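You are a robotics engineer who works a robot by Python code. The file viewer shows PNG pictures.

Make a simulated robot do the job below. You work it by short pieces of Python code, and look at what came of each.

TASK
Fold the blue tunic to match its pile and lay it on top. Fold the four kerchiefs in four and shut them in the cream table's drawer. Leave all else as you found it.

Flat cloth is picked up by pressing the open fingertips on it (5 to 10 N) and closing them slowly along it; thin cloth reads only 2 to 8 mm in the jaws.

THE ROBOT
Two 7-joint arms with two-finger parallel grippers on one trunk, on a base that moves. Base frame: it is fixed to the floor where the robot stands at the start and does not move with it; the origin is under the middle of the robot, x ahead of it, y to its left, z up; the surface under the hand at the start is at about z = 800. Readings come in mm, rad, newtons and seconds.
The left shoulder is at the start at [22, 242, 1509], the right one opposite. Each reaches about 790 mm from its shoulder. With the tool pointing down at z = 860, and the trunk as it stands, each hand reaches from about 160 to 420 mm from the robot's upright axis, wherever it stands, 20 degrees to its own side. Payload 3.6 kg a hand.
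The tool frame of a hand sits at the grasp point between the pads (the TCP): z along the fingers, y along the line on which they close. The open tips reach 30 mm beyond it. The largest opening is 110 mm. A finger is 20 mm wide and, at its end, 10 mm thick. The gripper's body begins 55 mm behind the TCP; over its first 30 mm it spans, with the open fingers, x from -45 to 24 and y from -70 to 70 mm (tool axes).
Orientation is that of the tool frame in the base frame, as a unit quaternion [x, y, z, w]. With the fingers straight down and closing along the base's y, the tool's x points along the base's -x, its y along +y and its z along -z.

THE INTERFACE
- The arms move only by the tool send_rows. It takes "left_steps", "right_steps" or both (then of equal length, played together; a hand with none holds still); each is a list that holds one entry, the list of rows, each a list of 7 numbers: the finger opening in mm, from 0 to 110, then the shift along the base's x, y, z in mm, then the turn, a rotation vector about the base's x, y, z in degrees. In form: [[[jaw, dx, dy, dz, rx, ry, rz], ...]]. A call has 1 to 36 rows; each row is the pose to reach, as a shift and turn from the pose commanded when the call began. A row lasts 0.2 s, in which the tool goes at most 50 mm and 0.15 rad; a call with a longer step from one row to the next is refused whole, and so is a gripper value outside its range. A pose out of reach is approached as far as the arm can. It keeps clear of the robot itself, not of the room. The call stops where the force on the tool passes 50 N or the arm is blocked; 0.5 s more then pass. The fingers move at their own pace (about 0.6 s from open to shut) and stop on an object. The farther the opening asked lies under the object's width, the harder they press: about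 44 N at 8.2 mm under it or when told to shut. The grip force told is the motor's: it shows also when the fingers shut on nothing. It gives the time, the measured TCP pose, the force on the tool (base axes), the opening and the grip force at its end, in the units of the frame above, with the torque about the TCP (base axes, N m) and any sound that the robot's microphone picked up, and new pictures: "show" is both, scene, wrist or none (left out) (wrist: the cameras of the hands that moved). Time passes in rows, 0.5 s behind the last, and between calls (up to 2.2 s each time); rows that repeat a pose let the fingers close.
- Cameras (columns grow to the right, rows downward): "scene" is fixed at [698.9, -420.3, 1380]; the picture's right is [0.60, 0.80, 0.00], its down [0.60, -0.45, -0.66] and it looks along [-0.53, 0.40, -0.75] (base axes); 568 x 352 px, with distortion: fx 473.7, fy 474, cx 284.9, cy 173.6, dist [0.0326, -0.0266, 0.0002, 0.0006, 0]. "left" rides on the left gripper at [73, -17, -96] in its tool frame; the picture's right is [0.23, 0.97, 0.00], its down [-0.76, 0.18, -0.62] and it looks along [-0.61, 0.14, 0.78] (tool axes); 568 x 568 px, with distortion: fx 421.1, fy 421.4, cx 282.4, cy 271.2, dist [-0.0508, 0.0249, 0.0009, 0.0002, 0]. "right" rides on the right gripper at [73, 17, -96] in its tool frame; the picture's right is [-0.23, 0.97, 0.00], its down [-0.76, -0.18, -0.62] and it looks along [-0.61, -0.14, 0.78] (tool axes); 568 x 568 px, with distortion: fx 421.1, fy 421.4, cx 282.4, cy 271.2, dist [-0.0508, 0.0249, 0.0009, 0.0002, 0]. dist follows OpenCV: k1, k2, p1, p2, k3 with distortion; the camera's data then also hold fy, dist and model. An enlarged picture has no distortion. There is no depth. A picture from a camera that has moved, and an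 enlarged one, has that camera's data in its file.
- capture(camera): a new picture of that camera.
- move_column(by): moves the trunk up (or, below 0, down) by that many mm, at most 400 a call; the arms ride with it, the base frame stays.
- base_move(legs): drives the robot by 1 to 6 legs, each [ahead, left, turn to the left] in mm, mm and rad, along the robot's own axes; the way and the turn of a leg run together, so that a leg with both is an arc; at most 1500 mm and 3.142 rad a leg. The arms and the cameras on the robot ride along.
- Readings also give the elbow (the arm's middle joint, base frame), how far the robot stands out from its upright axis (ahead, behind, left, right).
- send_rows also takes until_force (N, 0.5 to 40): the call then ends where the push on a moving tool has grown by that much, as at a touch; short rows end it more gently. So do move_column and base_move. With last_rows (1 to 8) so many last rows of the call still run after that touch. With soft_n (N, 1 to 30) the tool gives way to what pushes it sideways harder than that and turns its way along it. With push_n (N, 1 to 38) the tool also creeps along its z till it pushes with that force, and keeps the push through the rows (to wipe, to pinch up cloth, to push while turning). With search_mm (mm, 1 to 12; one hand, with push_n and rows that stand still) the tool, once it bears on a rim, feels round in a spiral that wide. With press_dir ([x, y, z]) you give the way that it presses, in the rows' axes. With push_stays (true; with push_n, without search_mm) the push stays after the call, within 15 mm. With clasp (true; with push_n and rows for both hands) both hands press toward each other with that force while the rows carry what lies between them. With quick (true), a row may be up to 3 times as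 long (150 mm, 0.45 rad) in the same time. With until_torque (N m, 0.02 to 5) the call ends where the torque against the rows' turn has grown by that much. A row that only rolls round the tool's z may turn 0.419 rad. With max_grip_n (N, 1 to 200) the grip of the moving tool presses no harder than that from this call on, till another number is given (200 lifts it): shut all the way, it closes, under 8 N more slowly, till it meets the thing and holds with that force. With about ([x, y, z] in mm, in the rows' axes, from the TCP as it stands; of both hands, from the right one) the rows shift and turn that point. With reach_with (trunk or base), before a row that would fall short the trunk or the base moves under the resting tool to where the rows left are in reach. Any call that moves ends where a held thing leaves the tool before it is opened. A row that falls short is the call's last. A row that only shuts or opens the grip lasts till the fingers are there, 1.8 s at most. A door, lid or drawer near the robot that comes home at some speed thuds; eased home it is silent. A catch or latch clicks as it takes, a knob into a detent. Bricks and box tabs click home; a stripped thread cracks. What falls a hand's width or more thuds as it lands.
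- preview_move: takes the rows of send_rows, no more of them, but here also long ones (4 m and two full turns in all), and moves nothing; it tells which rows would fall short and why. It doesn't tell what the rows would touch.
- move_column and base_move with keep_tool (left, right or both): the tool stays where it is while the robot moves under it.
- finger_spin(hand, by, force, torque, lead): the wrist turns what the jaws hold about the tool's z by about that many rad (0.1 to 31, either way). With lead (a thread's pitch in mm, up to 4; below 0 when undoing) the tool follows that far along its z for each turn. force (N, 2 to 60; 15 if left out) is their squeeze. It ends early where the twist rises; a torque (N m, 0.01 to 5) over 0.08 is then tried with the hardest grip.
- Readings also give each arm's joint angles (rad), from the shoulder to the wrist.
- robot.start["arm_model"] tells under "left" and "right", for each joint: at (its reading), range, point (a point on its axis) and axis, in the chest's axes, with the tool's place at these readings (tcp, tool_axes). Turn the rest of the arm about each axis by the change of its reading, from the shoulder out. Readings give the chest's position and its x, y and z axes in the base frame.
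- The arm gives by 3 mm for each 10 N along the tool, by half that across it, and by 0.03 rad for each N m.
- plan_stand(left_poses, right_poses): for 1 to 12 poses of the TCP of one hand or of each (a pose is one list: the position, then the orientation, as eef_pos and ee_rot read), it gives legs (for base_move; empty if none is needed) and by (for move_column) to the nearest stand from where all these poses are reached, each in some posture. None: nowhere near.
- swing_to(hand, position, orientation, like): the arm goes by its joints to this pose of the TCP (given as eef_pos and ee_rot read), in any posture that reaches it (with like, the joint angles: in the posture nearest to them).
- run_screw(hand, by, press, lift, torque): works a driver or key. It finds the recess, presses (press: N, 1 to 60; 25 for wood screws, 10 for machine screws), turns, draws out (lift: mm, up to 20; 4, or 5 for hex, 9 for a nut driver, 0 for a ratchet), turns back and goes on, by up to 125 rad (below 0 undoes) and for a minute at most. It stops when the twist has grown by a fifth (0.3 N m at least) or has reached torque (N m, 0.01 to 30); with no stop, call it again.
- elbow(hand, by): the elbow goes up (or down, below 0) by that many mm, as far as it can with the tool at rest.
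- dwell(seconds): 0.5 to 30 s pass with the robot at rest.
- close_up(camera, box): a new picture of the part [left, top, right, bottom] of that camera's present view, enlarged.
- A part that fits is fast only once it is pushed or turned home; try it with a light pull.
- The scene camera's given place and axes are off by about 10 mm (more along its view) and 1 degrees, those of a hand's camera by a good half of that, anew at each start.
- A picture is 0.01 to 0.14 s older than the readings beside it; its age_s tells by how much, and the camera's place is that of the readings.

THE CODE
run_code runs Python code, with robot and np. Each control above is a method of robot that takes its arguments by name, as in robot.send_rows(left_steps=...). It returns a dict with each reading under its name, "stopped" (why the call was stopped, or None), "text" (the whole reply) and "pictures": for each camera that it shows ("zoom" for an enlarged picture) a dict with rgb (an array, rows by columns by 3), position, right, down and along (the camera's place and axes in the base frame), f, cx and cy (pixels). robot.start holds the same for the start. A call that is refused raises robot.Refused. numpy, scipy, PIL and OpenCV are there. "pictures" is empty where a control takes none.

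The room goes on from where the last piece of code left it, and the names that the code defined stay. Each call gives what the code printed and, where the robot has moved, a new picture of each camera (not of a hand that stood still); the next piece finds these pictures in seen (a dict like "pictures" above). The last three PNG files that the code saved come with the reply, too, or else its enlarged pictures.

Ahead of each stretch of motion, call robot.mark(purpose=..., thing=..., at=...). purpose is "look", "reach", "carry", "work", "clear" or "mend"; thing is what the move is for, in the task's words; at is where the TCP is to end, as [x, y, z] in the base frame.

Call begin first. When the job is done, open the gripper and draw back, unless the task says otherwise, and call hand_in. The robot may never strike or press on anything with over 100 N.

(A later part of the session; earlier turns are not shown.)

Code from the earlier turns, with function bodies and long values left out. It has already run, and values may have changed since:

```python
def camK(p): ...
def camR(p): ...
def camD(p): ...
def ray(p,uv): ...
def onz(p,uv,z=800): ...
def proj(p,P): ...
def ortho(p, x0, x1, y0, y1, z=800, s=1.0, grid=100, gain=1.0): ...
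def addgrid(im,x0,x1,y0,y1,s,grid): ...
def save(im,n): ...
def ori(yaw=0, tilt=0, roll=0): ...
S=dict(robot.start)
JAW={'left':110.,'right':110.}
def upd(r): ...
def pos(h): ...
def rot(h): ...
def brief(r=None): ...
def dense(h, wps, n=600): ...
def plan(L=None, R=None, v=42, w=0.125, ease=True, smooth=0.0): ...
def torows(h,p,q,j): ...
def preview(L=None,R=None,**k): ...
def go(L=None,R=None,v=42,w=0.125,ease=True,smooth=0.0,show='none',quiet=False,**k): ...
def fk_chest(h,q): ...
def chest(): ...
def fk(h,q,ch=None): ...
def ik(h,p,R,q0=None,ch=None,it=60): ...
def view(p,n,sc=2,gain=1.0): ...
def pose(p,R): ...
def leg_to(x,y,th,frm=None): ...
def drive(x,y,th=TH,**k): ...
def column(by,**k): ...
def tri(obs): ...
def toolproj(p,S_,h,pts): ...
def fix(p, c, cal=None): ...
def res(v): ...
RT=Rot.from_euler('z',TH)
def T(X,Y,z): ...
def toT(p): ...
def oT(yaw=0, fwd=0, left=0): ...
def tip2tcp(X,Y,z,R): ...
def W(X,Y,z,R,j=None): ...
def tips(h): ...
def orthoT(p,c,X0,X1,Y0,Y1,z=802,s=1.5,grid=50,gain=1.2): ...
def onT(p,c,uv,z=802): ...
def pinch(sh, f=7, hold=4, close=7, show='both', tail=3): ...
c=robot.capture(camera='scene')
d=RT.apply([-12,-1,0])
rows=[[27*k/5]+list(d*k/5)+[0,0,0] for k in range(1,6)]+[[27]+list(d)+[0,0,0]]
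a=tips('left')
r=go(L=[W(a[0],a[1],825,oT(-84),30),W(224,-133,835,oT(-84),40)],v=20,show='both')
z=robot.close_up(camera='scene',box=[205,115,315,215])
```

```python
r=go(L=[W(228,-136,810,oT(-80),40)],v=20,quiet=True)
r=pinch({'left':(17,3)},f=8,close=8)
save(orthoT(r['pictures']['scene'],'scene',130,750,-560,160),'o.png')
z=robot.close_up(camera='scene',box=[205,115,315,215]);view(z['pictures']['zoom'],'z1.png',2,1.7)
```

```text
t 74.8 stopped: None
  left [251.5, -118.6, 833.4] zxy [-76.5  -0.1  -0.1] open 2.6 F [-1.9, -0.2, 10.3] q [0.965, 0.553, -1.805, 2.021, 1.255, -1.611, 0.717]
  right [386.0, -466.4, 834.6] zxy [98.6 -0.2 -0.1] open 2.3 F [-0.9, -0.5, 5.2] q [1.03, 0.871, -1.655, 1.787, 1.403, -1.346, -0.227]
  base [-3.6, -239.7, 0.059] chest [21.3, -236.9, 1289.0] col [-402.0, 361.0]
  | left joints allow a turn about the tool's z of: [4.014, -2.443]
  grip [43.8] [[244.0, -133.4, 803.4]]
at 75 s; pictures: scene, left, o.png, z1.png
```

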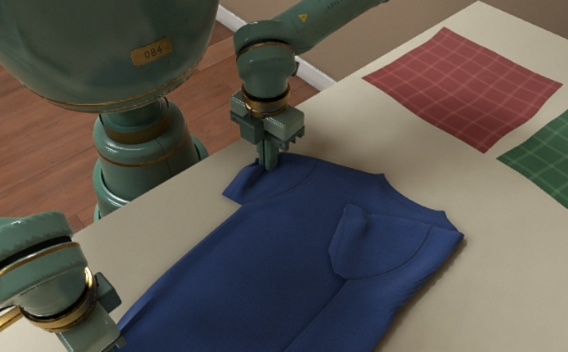

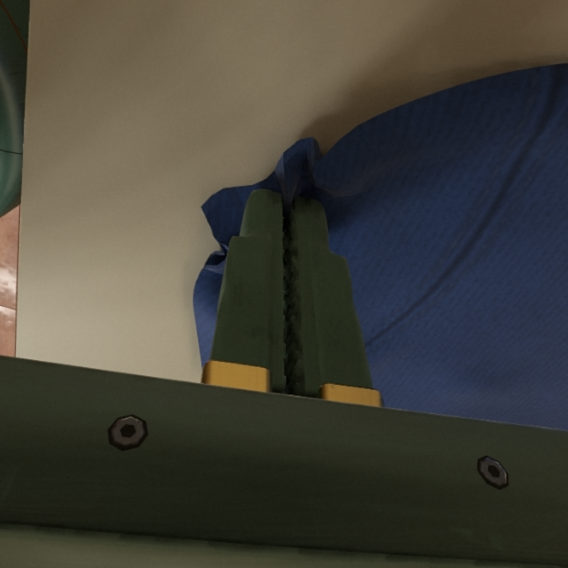

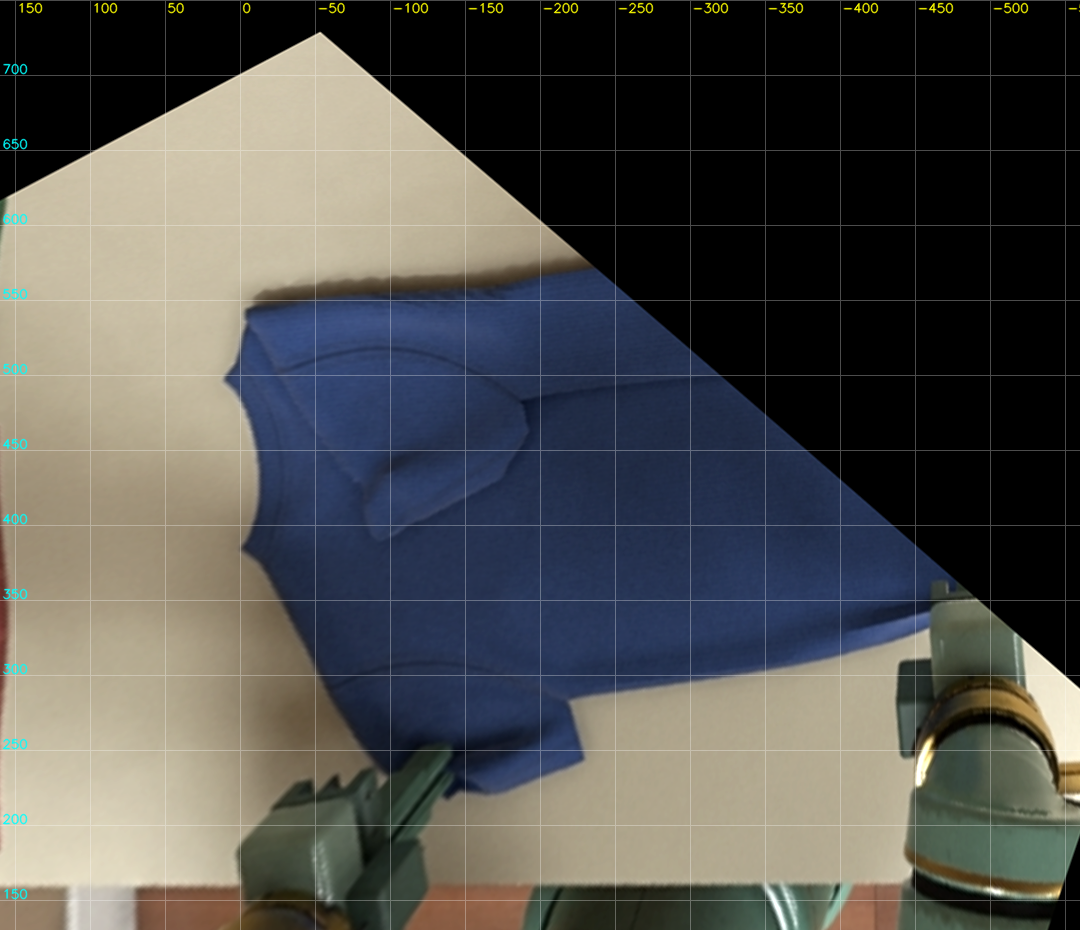

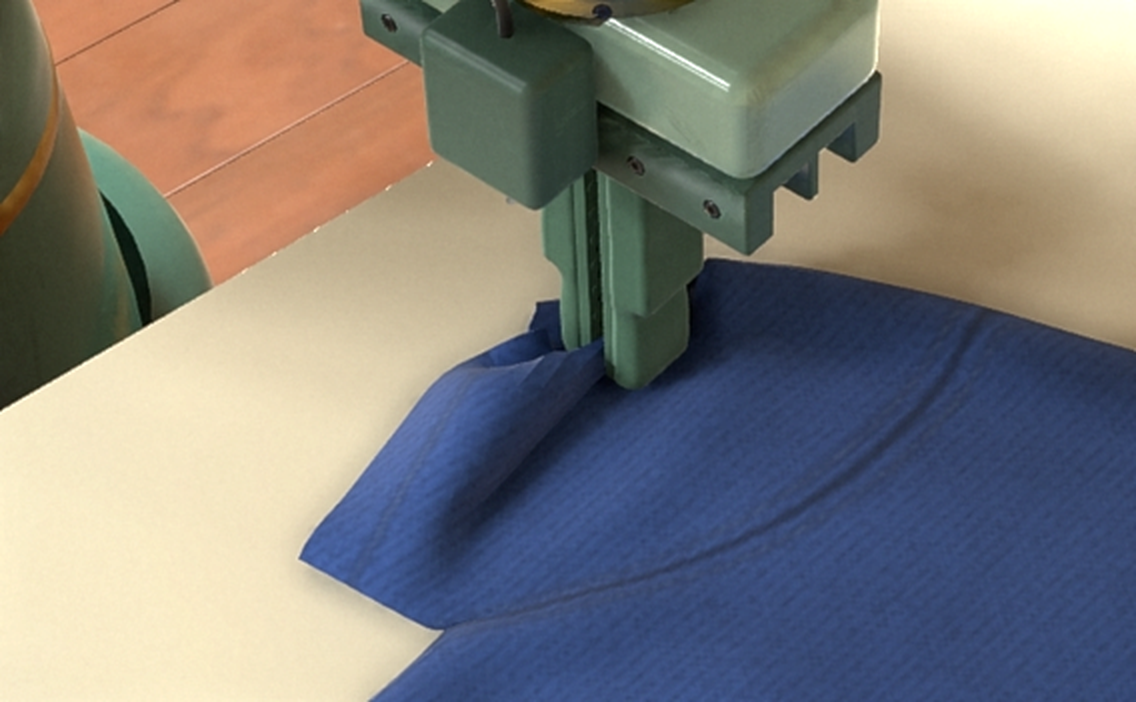

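```python
L=[W(255,-132,846,oT(-81,-2)),W(284,-128,883,oT(-82,-5)),W(362,-119,914,oT(-84,-12)),W(437,-110,884,oT(-86,-18)),W(467,-107,824,oT(-88,-22))]
R=[W(361,-488,820,oT(95,-3)),W(373,-487,835,oT(95,-7)),W(404,-483,848,oT(96,-16)),W(432,-479,836,oT(97,-25)),W(443,-478,816,oT(97,-30))]
p=preview(L=L,R=R)
if 'every row' in p['text']:
    robot.mark(purpose='work',thing='the blue tunic (fold the near side in)',at=list(L[-1][0]))
    r=go(L=L,R=R,v=20,smooth=.6,show='both')
    save(orthoT(r['pictures']['scene'],'scene',130,750,-560,160,z=806),'o.png')
    save(orthoT(r['pictures']['right'],'right',340,560,-540,-320,z=808,s=4,grid=20),'or.png')
```

```text
9 rows: every row is in reach
t 79.6 stopped: None
  left [485.3, -78.2, 848.7] zxy [-84.7 -21.6   1.2] open 2.6 F [0.0, -0.2, -0.1] q [1.161, 0.061, -1.506, 0.525, 2.039, -1.833, -0.497]
  right [486.1, -451.2, 839.3] zxy [101.4  30.   -3.7] open 2.3 F [-0.1, 0.0, 0.1] q [1.15, 0.223, -1.581, 0.469, 2.218, -1.951, -0.808]
  base [-3.6, -239.7, 0.059] chest [22.5, -237.3, 1289.0] col [-402.0, 361.0]
  | left joints allow a turn about the tool's z of: [2.443, -3.665]
  | right joints allow a turn about the tool's z of: [3.84, -2.269]
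at 80 s; pictures: scene, right, left, o.png, or.png
```

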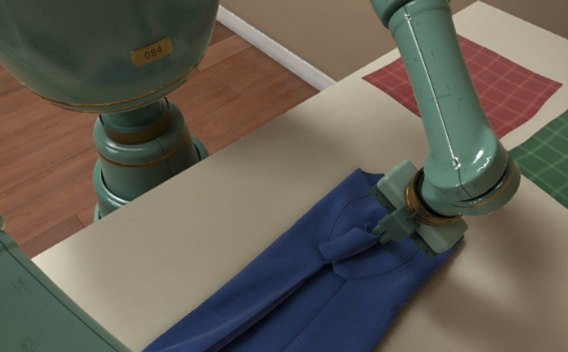

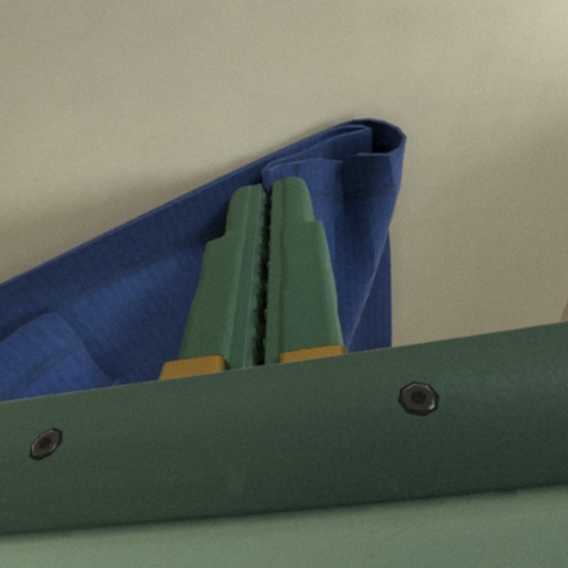

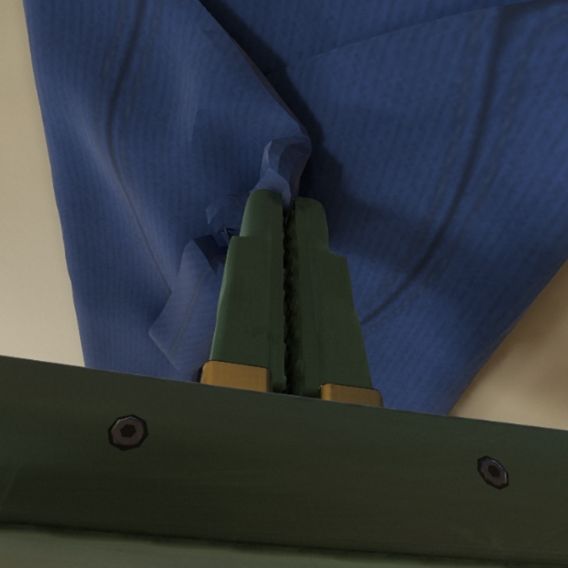

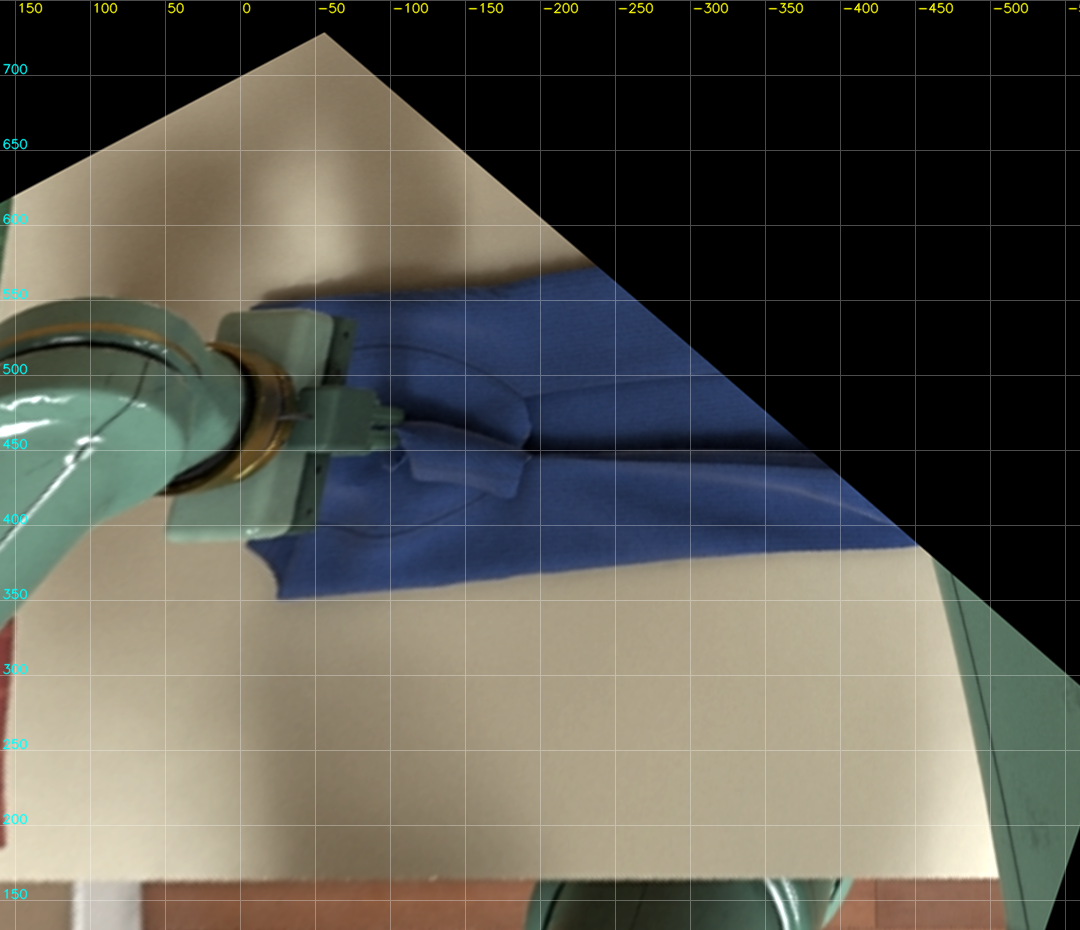

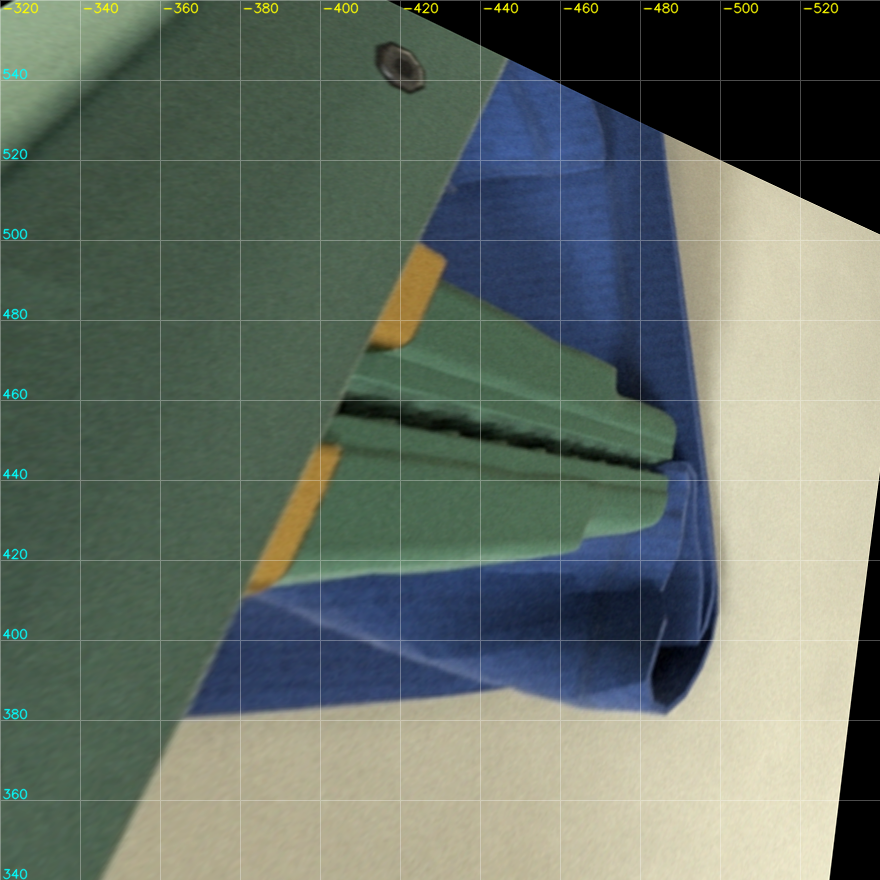

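```python
r=go(L=[W(469,-107,820,oT(-88,-18))],R=[W(465,-476,815,oT(97,-22))],v=10,show='both')
save(orthoT(r['pictures']['right'],'right',340,560,-540,-320,z=808,s=4,grid=20),'or0.png')
robot.mark(purpose='clear',thing='the blue tunic',at=list(T(500,-100,920)))
L=[W(477,-106,818,oT(-88,-16),16),W(525,-101,818,oT(-88,-4),18),W(535,-100,835,oT(-88,0),20),W(500,-80,900,oT(-88,0),30)]
R=[W(473,-475,814,oT(97,-20),16),W(505,-471,813,oT(97,-10),18),W(512,-470,830,oT(97,-6),20),W(490,-490,900,oT(97,0),30)]
p=preview(L=L,R=R)
if 'every row' in p['text']:
    r=go(L=L[:1],R=R[:1],v=3,w=.02,ease=False,quiet=True)
    r=go(L=L[1:],R=R[1:],v=14,show='both')
    save(orthoT(r['pictures']['scene'],'scene',130,750,-560,160,z=806),'o.png')
    save(orthoT(r['pictures']['right'],'right',340,640,-540,-260,z=808,s=3,grid=20),'or.png')
```

```text
t 80.5 stopped: None
  left [484.0, -78.1, 848.0] zxy [-84.3 -18.1   0.4] open 2.6 F [0.0, -0.2, -0.1] q [1.155, 0.161, -1.52, 0.731, 1.984, -1.752, -0.419]
  right [504.0, -446.6, 843.3] zxy [101.2  21.9  -3.1] open 2.3 F [-0.4, -0.2, 0.0] q [1.171, 0.323, -1.583, 0.684, 2.11, -1.787, -0.777]
  base [-3.6, -239.7, 0.059] chest [22.5, -237.2, 1289.0] col [-402.0, 361.0]
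  | left joints allow a turn about the tool's z of: [2.618, -3.491]
  | right joints allow a turn about the tool's z of: [4.014, -2.269]
6 rows: every row is in reach
t 84.3 stopped: None
  left [503.7, -49.7, 930.1] zxy [-84.7   0.3   0.2] open 29.0 F [0.1, 0.2, -0.1] q [1.314, 0.475, -1.588, 1.344, 1.791, -1.606, -0.159]
  right [518.3, -460.1, 930.5] zxy [100.   -0.1   0.1] open 30.4 F [-0.1, -0.5, -0.3] q [1.346, 0.705, -1.646, 1.438, 1.815, -1.52, -0.473]
  base [-3.6, -239.7, 0.059] chest [22.8, -236.7, 1287.8] col [-402.0, 361.0]
  | left joints allow a turn about the tool's z of: [2.793, -3.491]
  | right joints allow a turn about the tool's z of: [3.491, -2.443]
at 84 s; pictures: scene, right, left, or0.png, o.png, or.png
```

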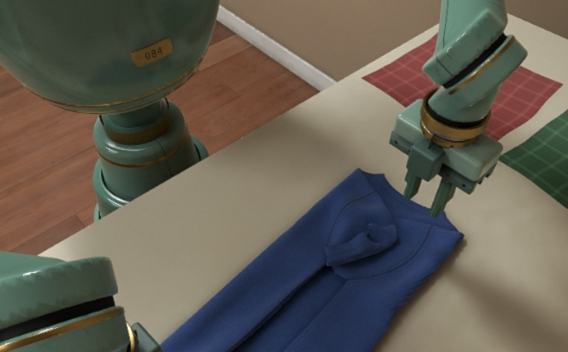

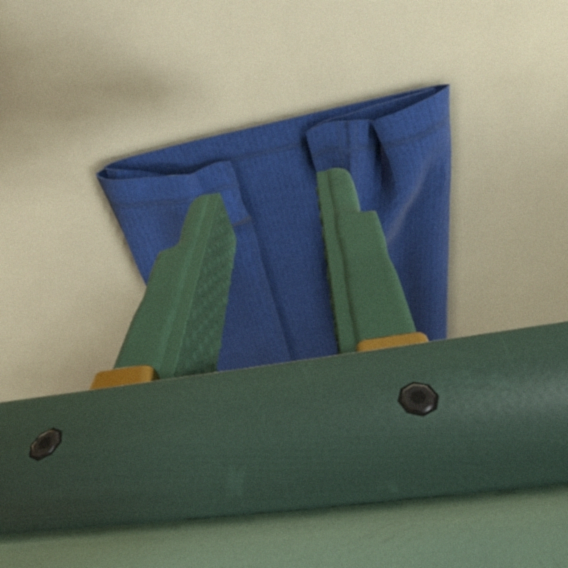

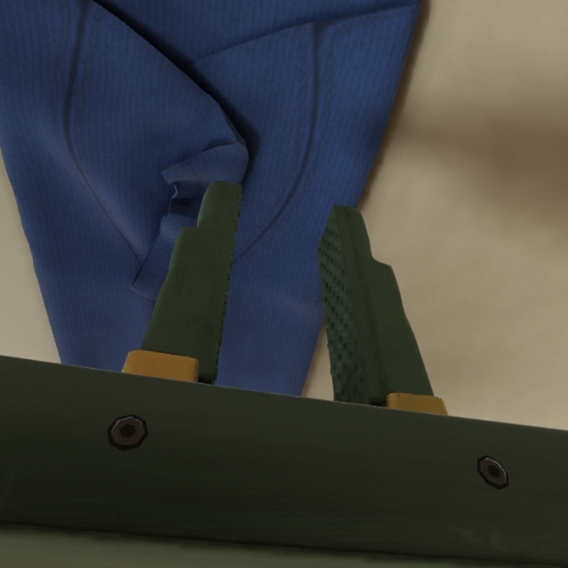

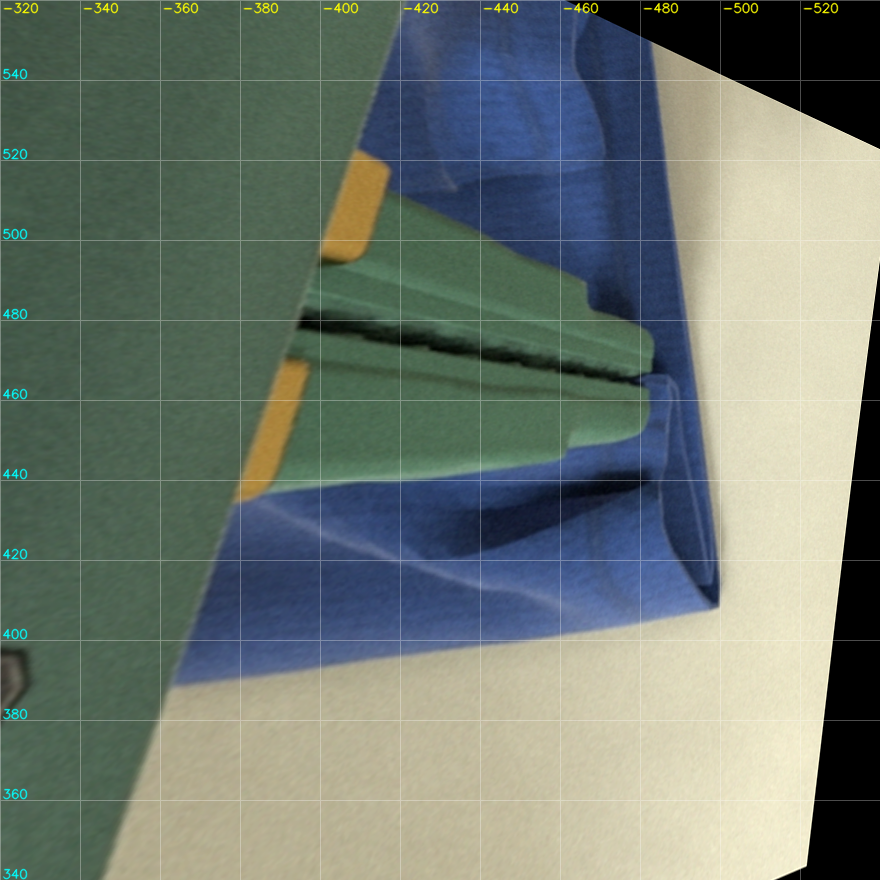

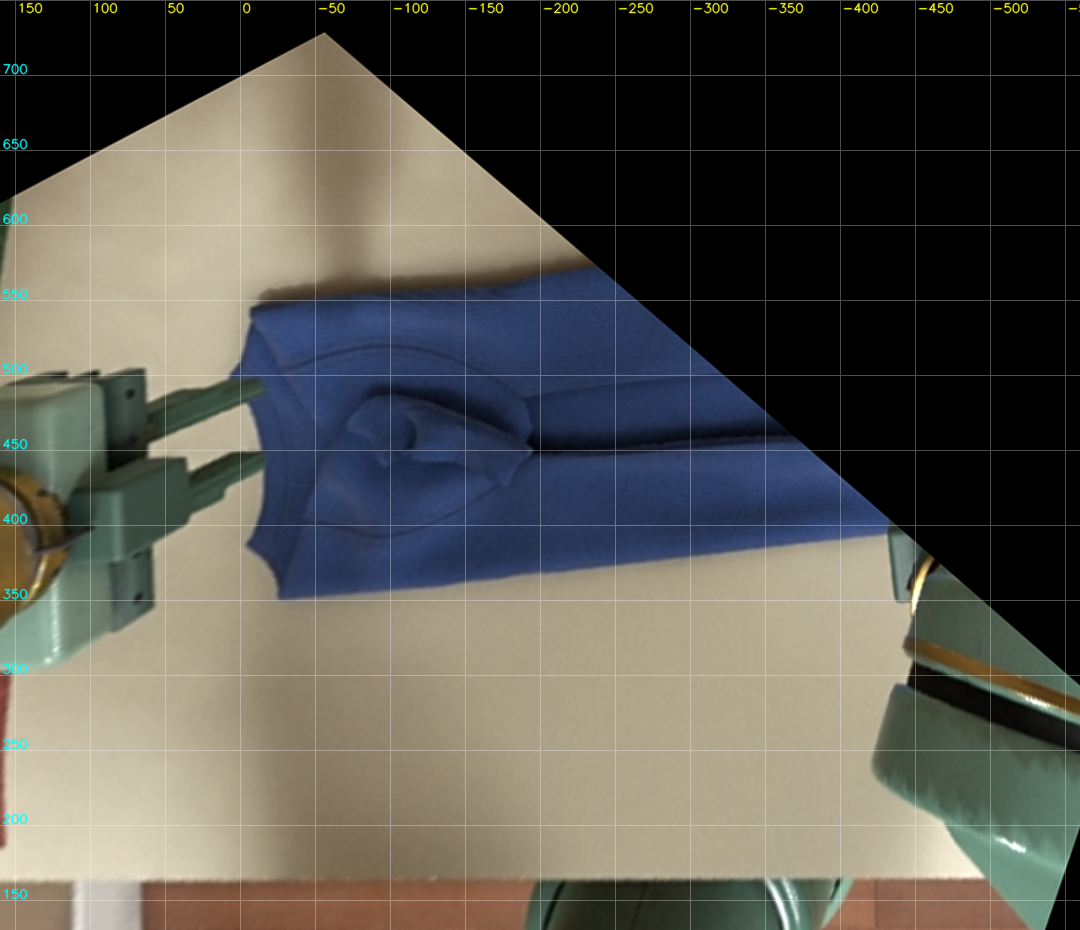

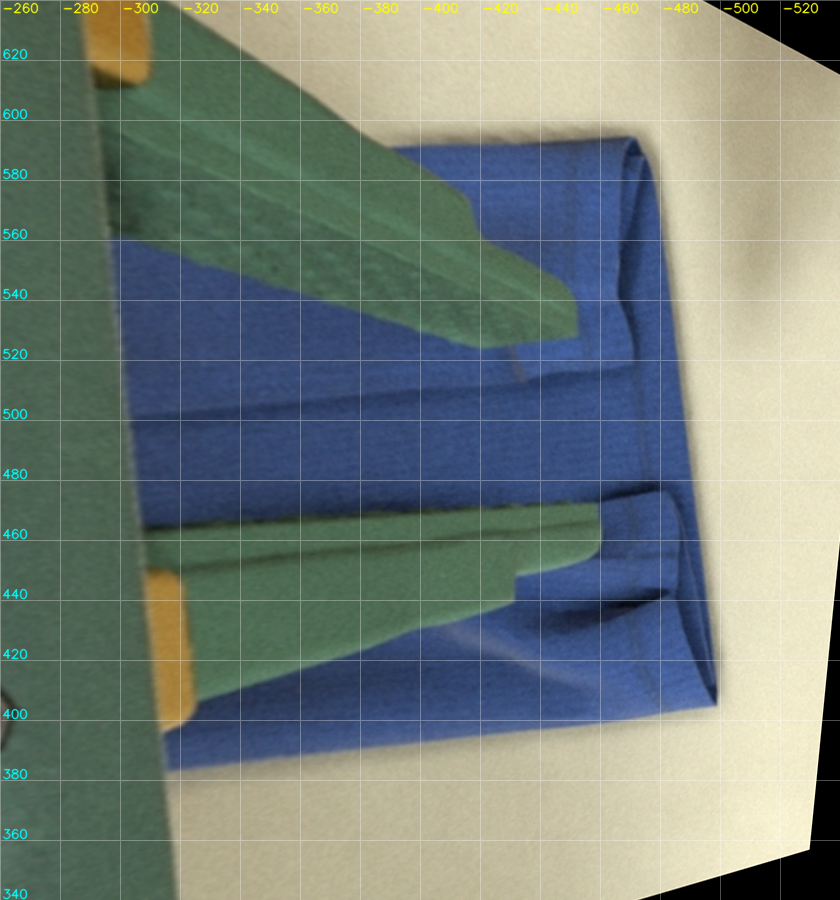

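```python
z=robot.close_up(camera='scene',box=[305,195,415,290]);Z=z['pictures']['zoom'];view(Z,'z1.png',2,1.7)
save(orthoT(Z,'scene',380,540,-220,-40,z=818,s=5,grid=20,gain=1.7),'o.png')
z=robot.close_up(camera='left',box=[100,110,290,320]);Z2=z['pictures']['zoom'];view(Z2,'z2.png',2,1.8)
```

```text
at 84 s; pictures: z1.png, o.png, z2.png
```

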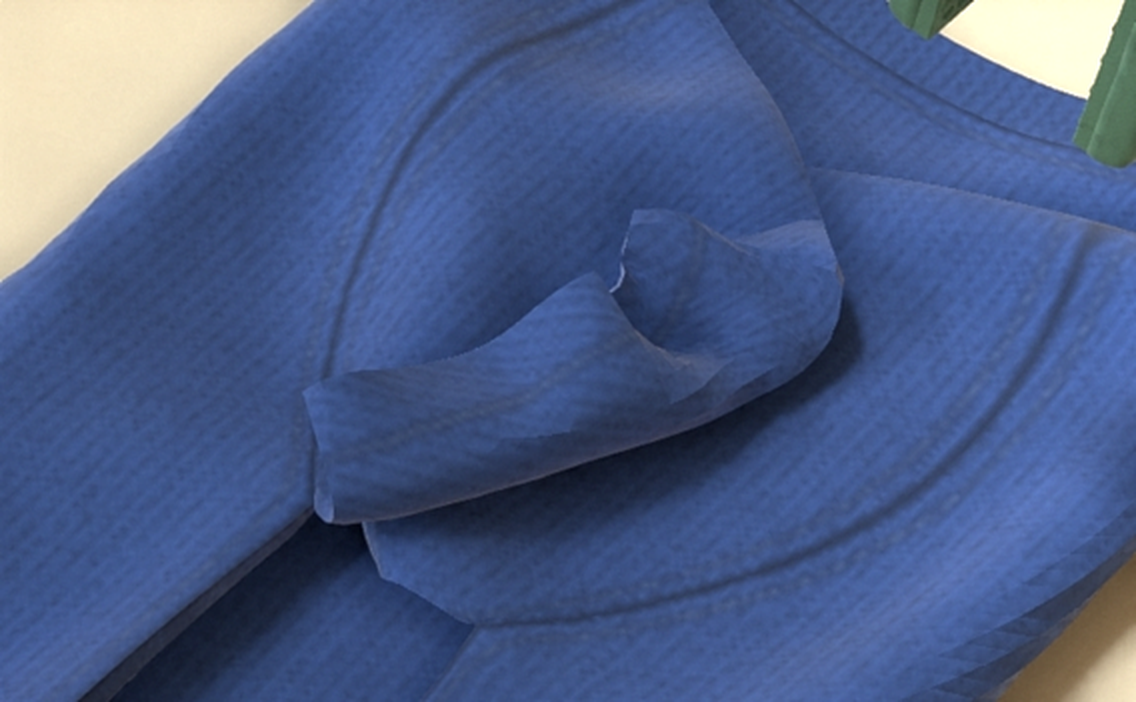

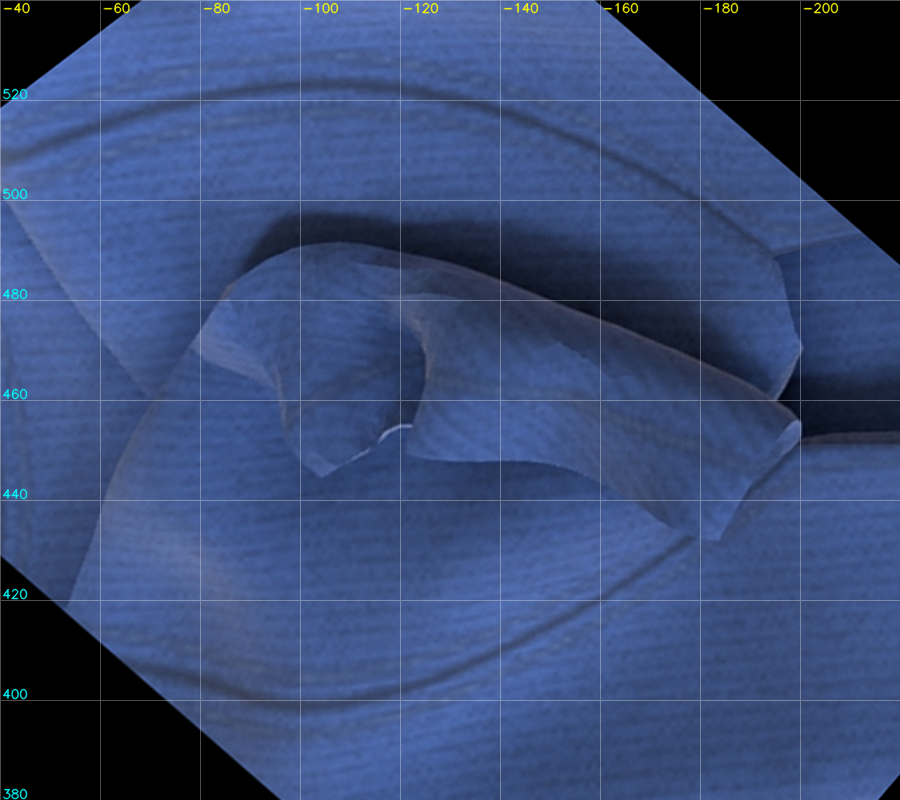

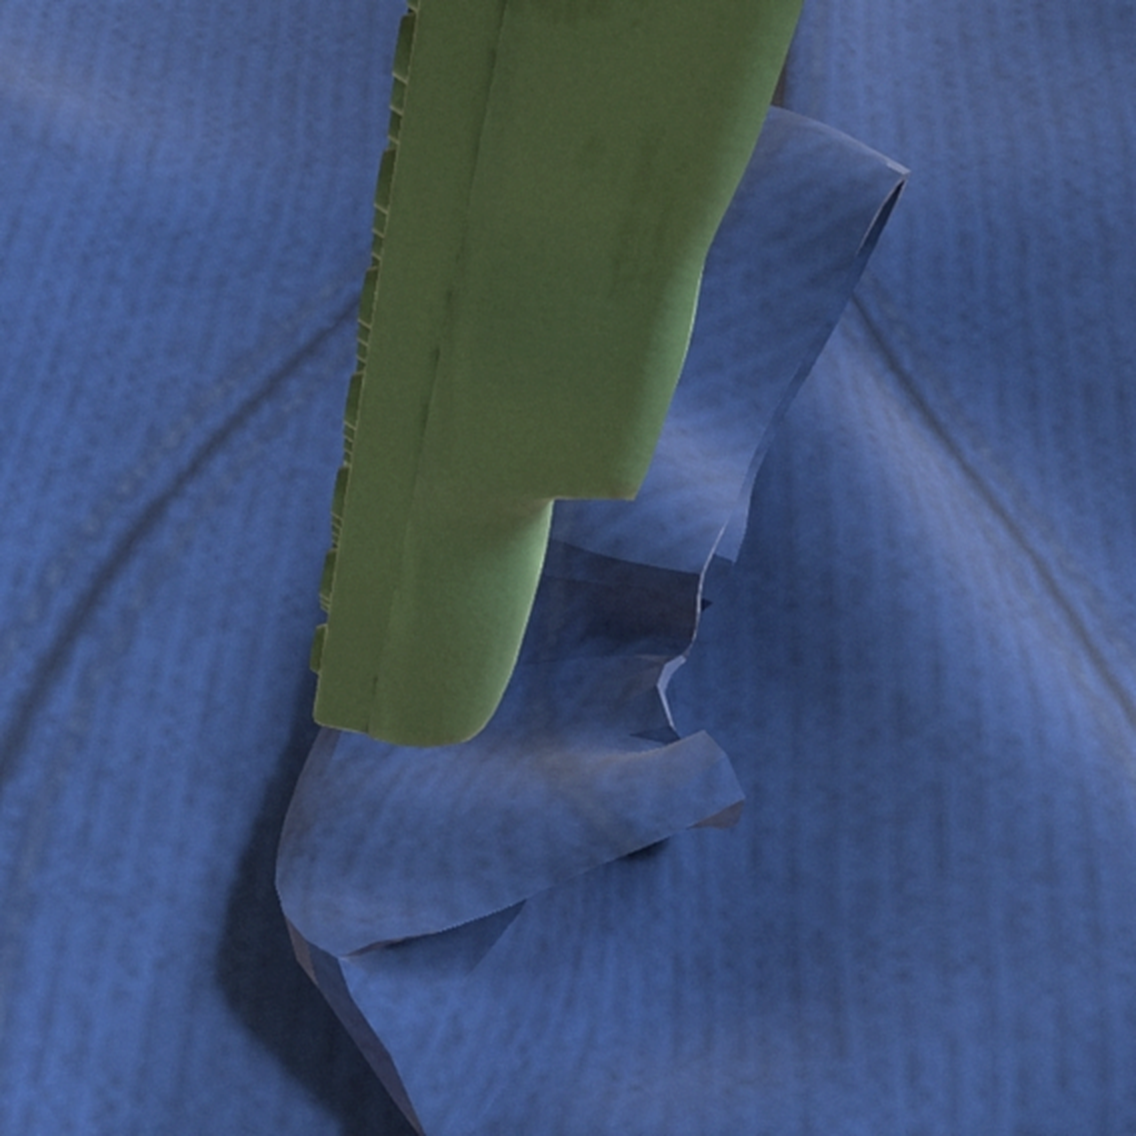

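```python
robot.mark(purpose='work',thing='the blue tunic (smooth the cuff)',at=list(T(525,-158,842)))
L=[W(412,-120,845,oT(-25),28),W(414,-122,813,oT(-25),28)]
r=go(L=L,v=40,quiet=True)
r=go(L=[W(450,-134,811,oT(-25),28),W(522,-158,810,oT(-25,10),28),W(530,-160,830,oT(-25,10),28),W(500,-190,910,oT(-20,5),34)],v=16,show='both')
save(orthoT(r['pictures']['scene'],'scene',130,750,-560,160,z=806),'o.png')
z=robot.close_up(camera='scene',box=[305,195,415,290]);Z=z['pictures']['zoom'];view(Z,'z1.png',2,1.7)
```

```text
t 91.1 stopped: None
  left [508.6, -160.3, 940.0] zxy [-16.6   1.7  -4.7] open 35.1 F [0.3, 0.0, 0.1] q [1.346, 0.223, -1.63, 1.274, 1.714, -1.585, 1.222]
  right [518.4, -460.2, 930.3] zxy [100.   -0.1   0.1] open 30.4 F [0.0, -0.5, -0.1] q [1.346, 0.705, -1.646, 1.436, 1.815, -1.518, -0.473]
  base [-3.6, -239.7, 0.059] chest [22.9, -236.9, 1288.1] col [-402.0, 361.0]
  | left joints allow a turn about the tool's z of: [4.189, -1.745]
at 91 s; pictures: scene, left, o.png, z1.png
```

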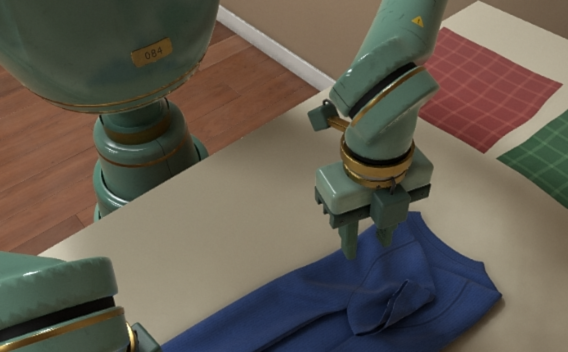

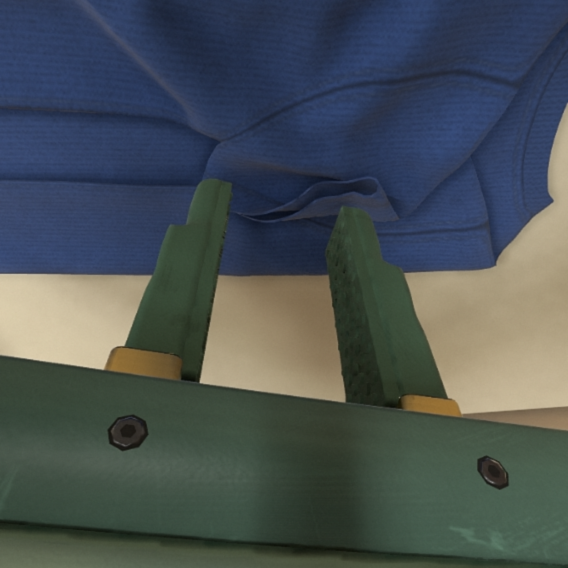

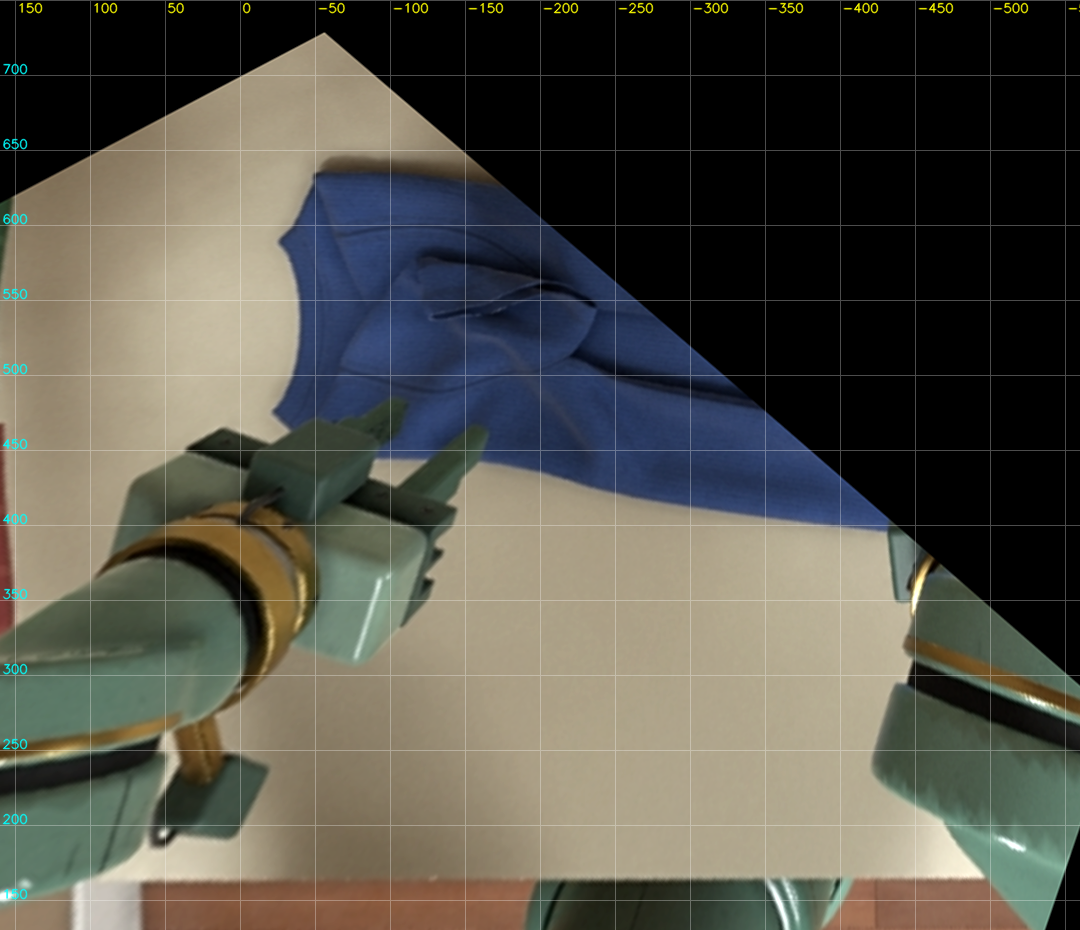

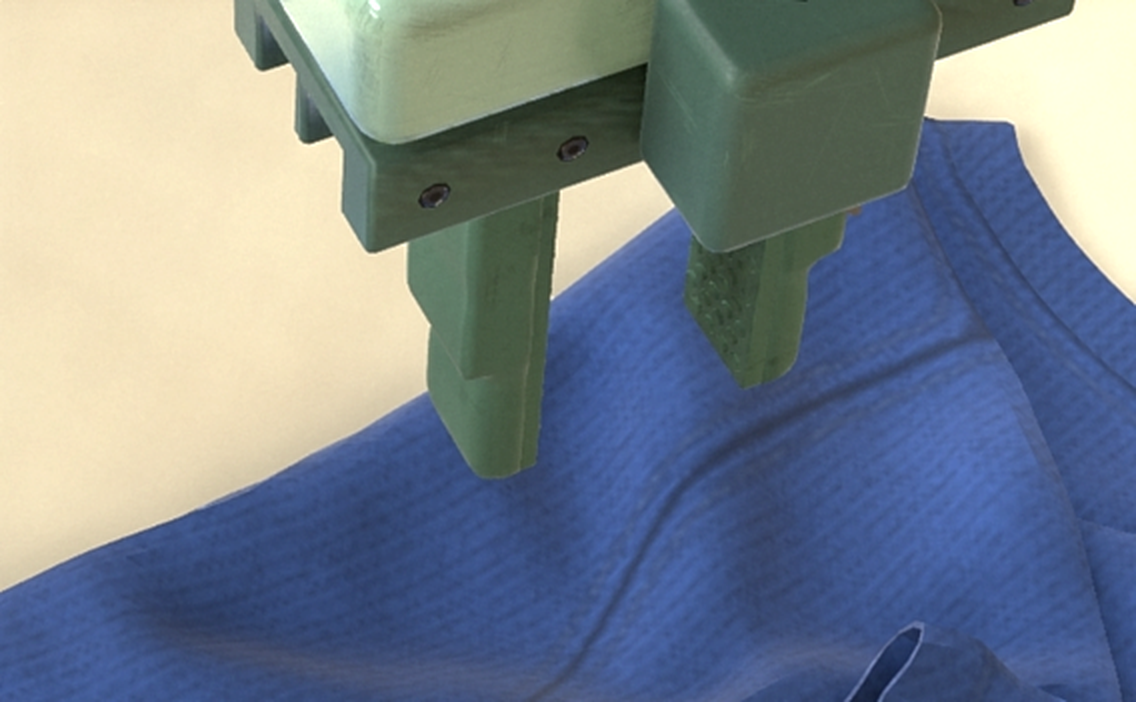

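```python
def caps(*cs): return {c:robot.capture(camera=c)['pictures'][c] for c in (cs or('scene','left','right'))}
C=caps()
save(orthoT(C['right'],'right',340,700,-580,-260,z=808,s=3,grid=20),'or.png')
save(orthoT(C['left'],'left',400,700,-360,20,z=812,s=3,grid=20,gain=1.6),'ol.png')
z=robot.close_up(camera='scene',box=[330,250,460,352]);Z=z['pictures']['zoom'];view(Z,'z1.png',2,1.7)
```

```text
at 91 s; pictures: or.png, ol.png, z1.png
```

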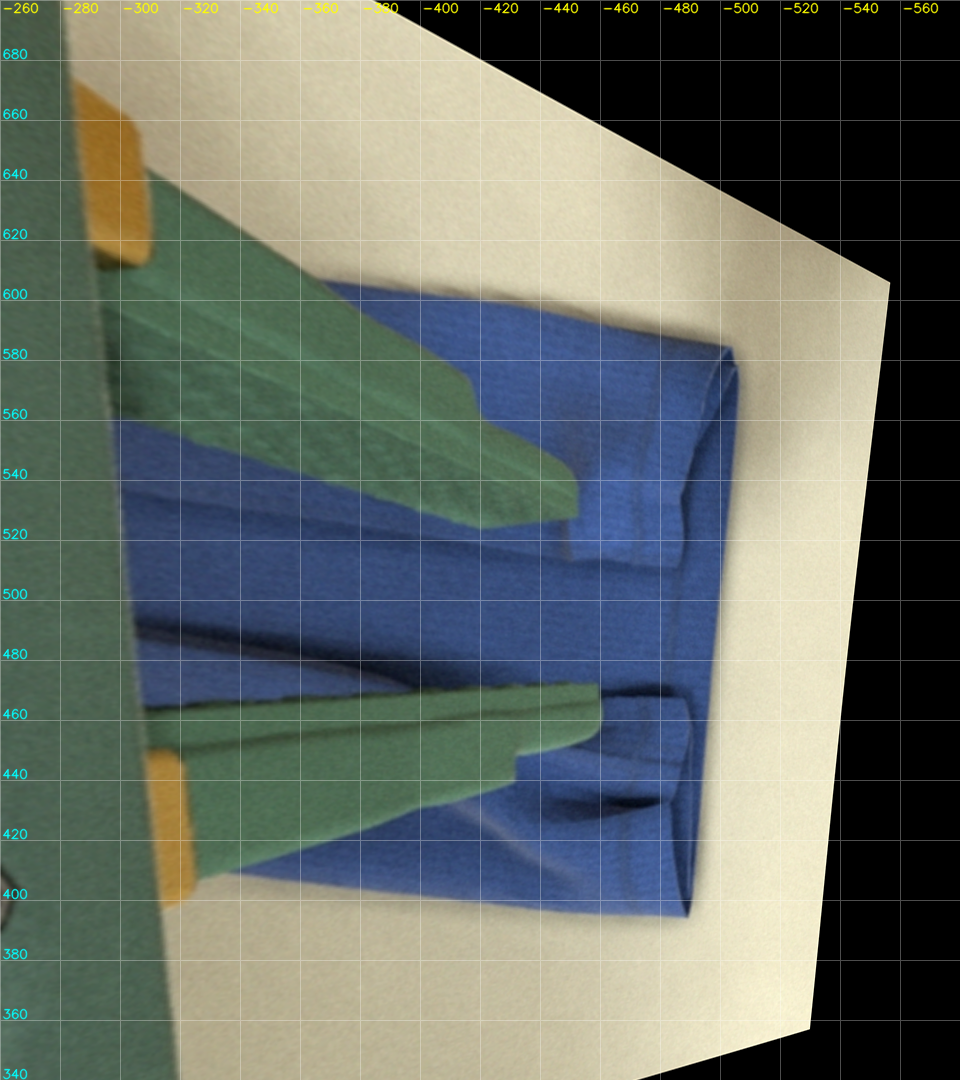

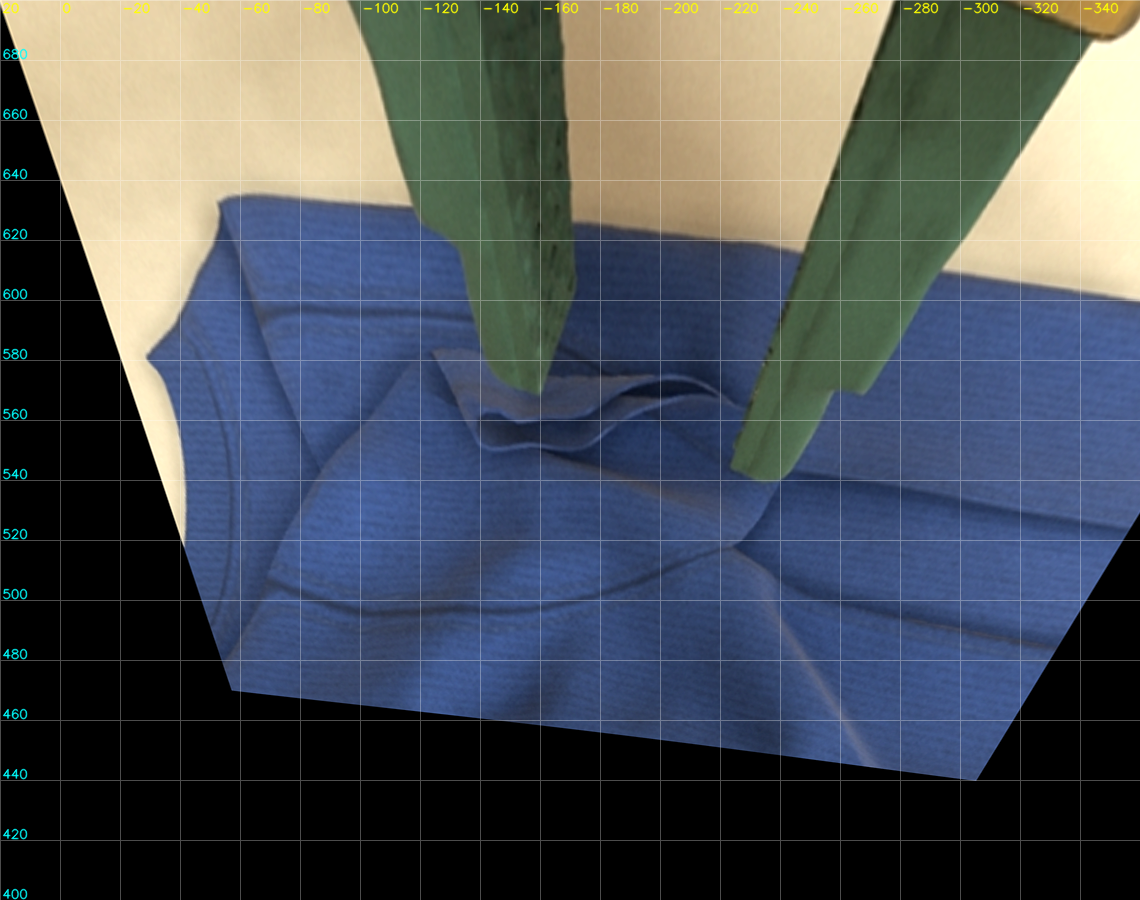

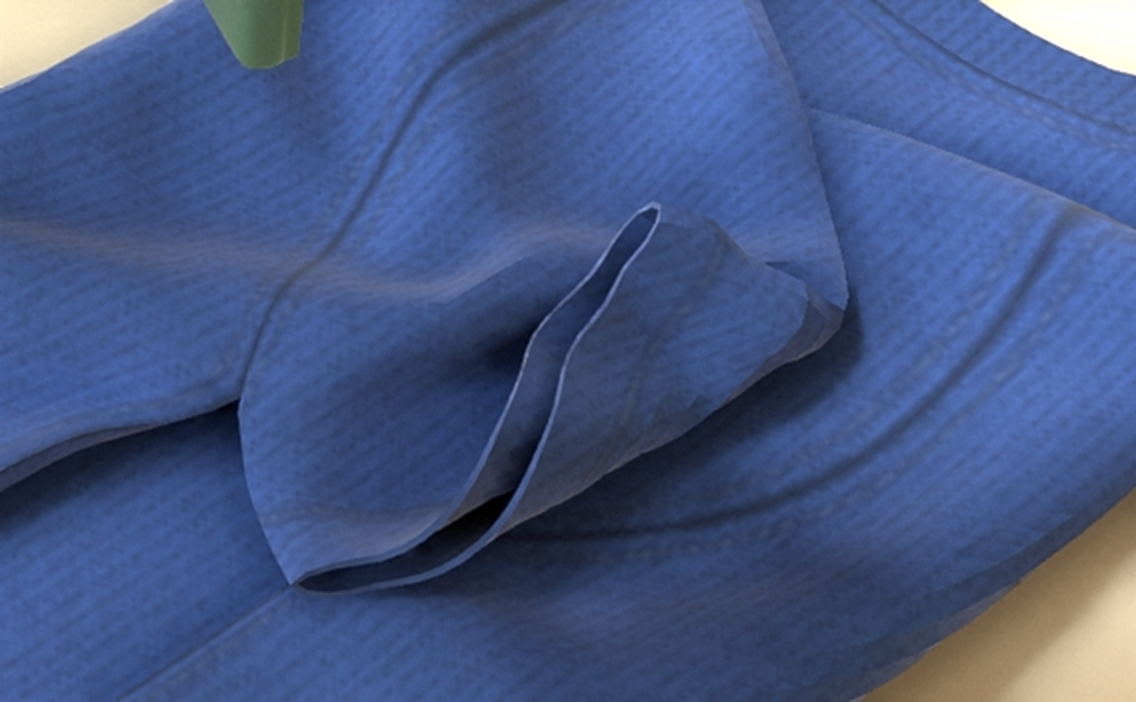

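```python
def triT(*obs):
    X,e=tri([(fix(p,c),uv) for p,c,uv in obs]);return toT(X),e
print('cuff tip',triT((Z,'scene',(655/2,205/2)),(C['left'],'left',(378,179))))
print('cuff root',triT((Z,'scene',(845/2,305/2)),(C['left'],'left',(400,218))))
print('armpit',triT((Z,'scene',(240/2,400/2)),(C['left'],'left',(220,142))))
print('neck far',triT((C['scene'],'scene',(482,262)),(C['left'],'left',(553,202))))
print('corner far',triT((C['scene'],'scene',(502,294)),(C['left'],'left',(497,266))))
preview(L=[W(525,-150,850,oT(-18,12),20),W(530,-150,823,oT(-18,14),20),W(612,-165,821,oT(-18,28),20)])
```

```text
cuff tip (array([ 543.4, -140.4,  827. ]), [3.0, 2.1])
cuff root (array([ 578.7, -124.1,  817.6]), [2.4, 1.5])
armpit (array([ 516.4, -223.5,  816. ]), [0.7, 0.5])
neck far (array([588.1, -23.5, 803.4]), [0.6, 1.5])
corner far (array([634.5, -51.4, 810.8]), [0.5, 0.9])
6 rows: every row is in reach
at 91 s; pictures: scene
```

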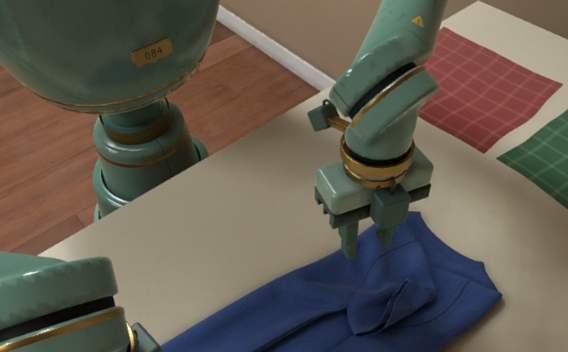

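```python
def slide(tg,f=2.5,n=8,hold=3,show='both',**k):
    # tg: hand -> (dX,dY,dyaw,jaw); the push is kept along the way
    a={}
    for h,(dx,dy,dw,j) in tg.items():
        j0=JAW[h];j=j0 if j is None else j;d=RT.apply([dx,dy,0])
        s=[0]*hold+list((1-np.cos(np.pi*np.arange(1,n+1)/n))/2)+[1]
        a[h+'_steps']=[[[float(j0+(j-j0)*t)]+[float(x) for x in d*t]+[0.,0.,float(dw*t)] for t in s]];JAW[h]=j
    r=upd(robot.send_rows(**a,push_n=f,show=show,**k));brief(r);print('  tips',[tips(h).tolist() for h in tg]);return r
robot.mark(purpose='mend',thing='the blue tunic (slide it straight)',at=list(T(385,-36,835)))
r=go(L=[W(528,-66,850,oT(-8),10),W(529,-60,812,oT(-6),10)],R=[W(489,-479,850,oT(85),32),W(489,-478,816,oT(85),32)],v=35,quiet=True)
r=slide({'left':(-144,26,8,None),'right':(-84,2,8,None)},f=3,n=10)
save(orthoT(r['pictures']['scene'],'scene',130,750,-560,160,z=806),'o.png')
```

```text
t 96.4 stopped: None
  left [385.8, -11.2, 833.2] zxy [ 5.5 -0.1 -0.2] open 10.1 F [1.3, -0.3, 3.5] q [1.098, 0.71, -1.7, 1.681, 1.456, -1.368, 1.529]
  right [432.1, -450.6, 836.0] zxy [96.5  0.2 -0. ] open 30.2 F [1.2, 0.2, 3.4] q [1.134, 0.754, -1.709, 1.611, 1.517, -1.323, -0.271]
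  base [-3.6, -239.7, 0.059] chest [22.6, -236.7, 1288.1] col [-402.0, 361.0]
  | left joints allow a turn about the tool's z of: [4.538, -1.396]
  | right joints allow a turn about the tool's z of: [3.316, -2.618]
  tips [[384.6, -34.1, 803.2], [404.5, -475.4, 806.0]]
at 96 s; pictures: scene, right, left, o.png
```

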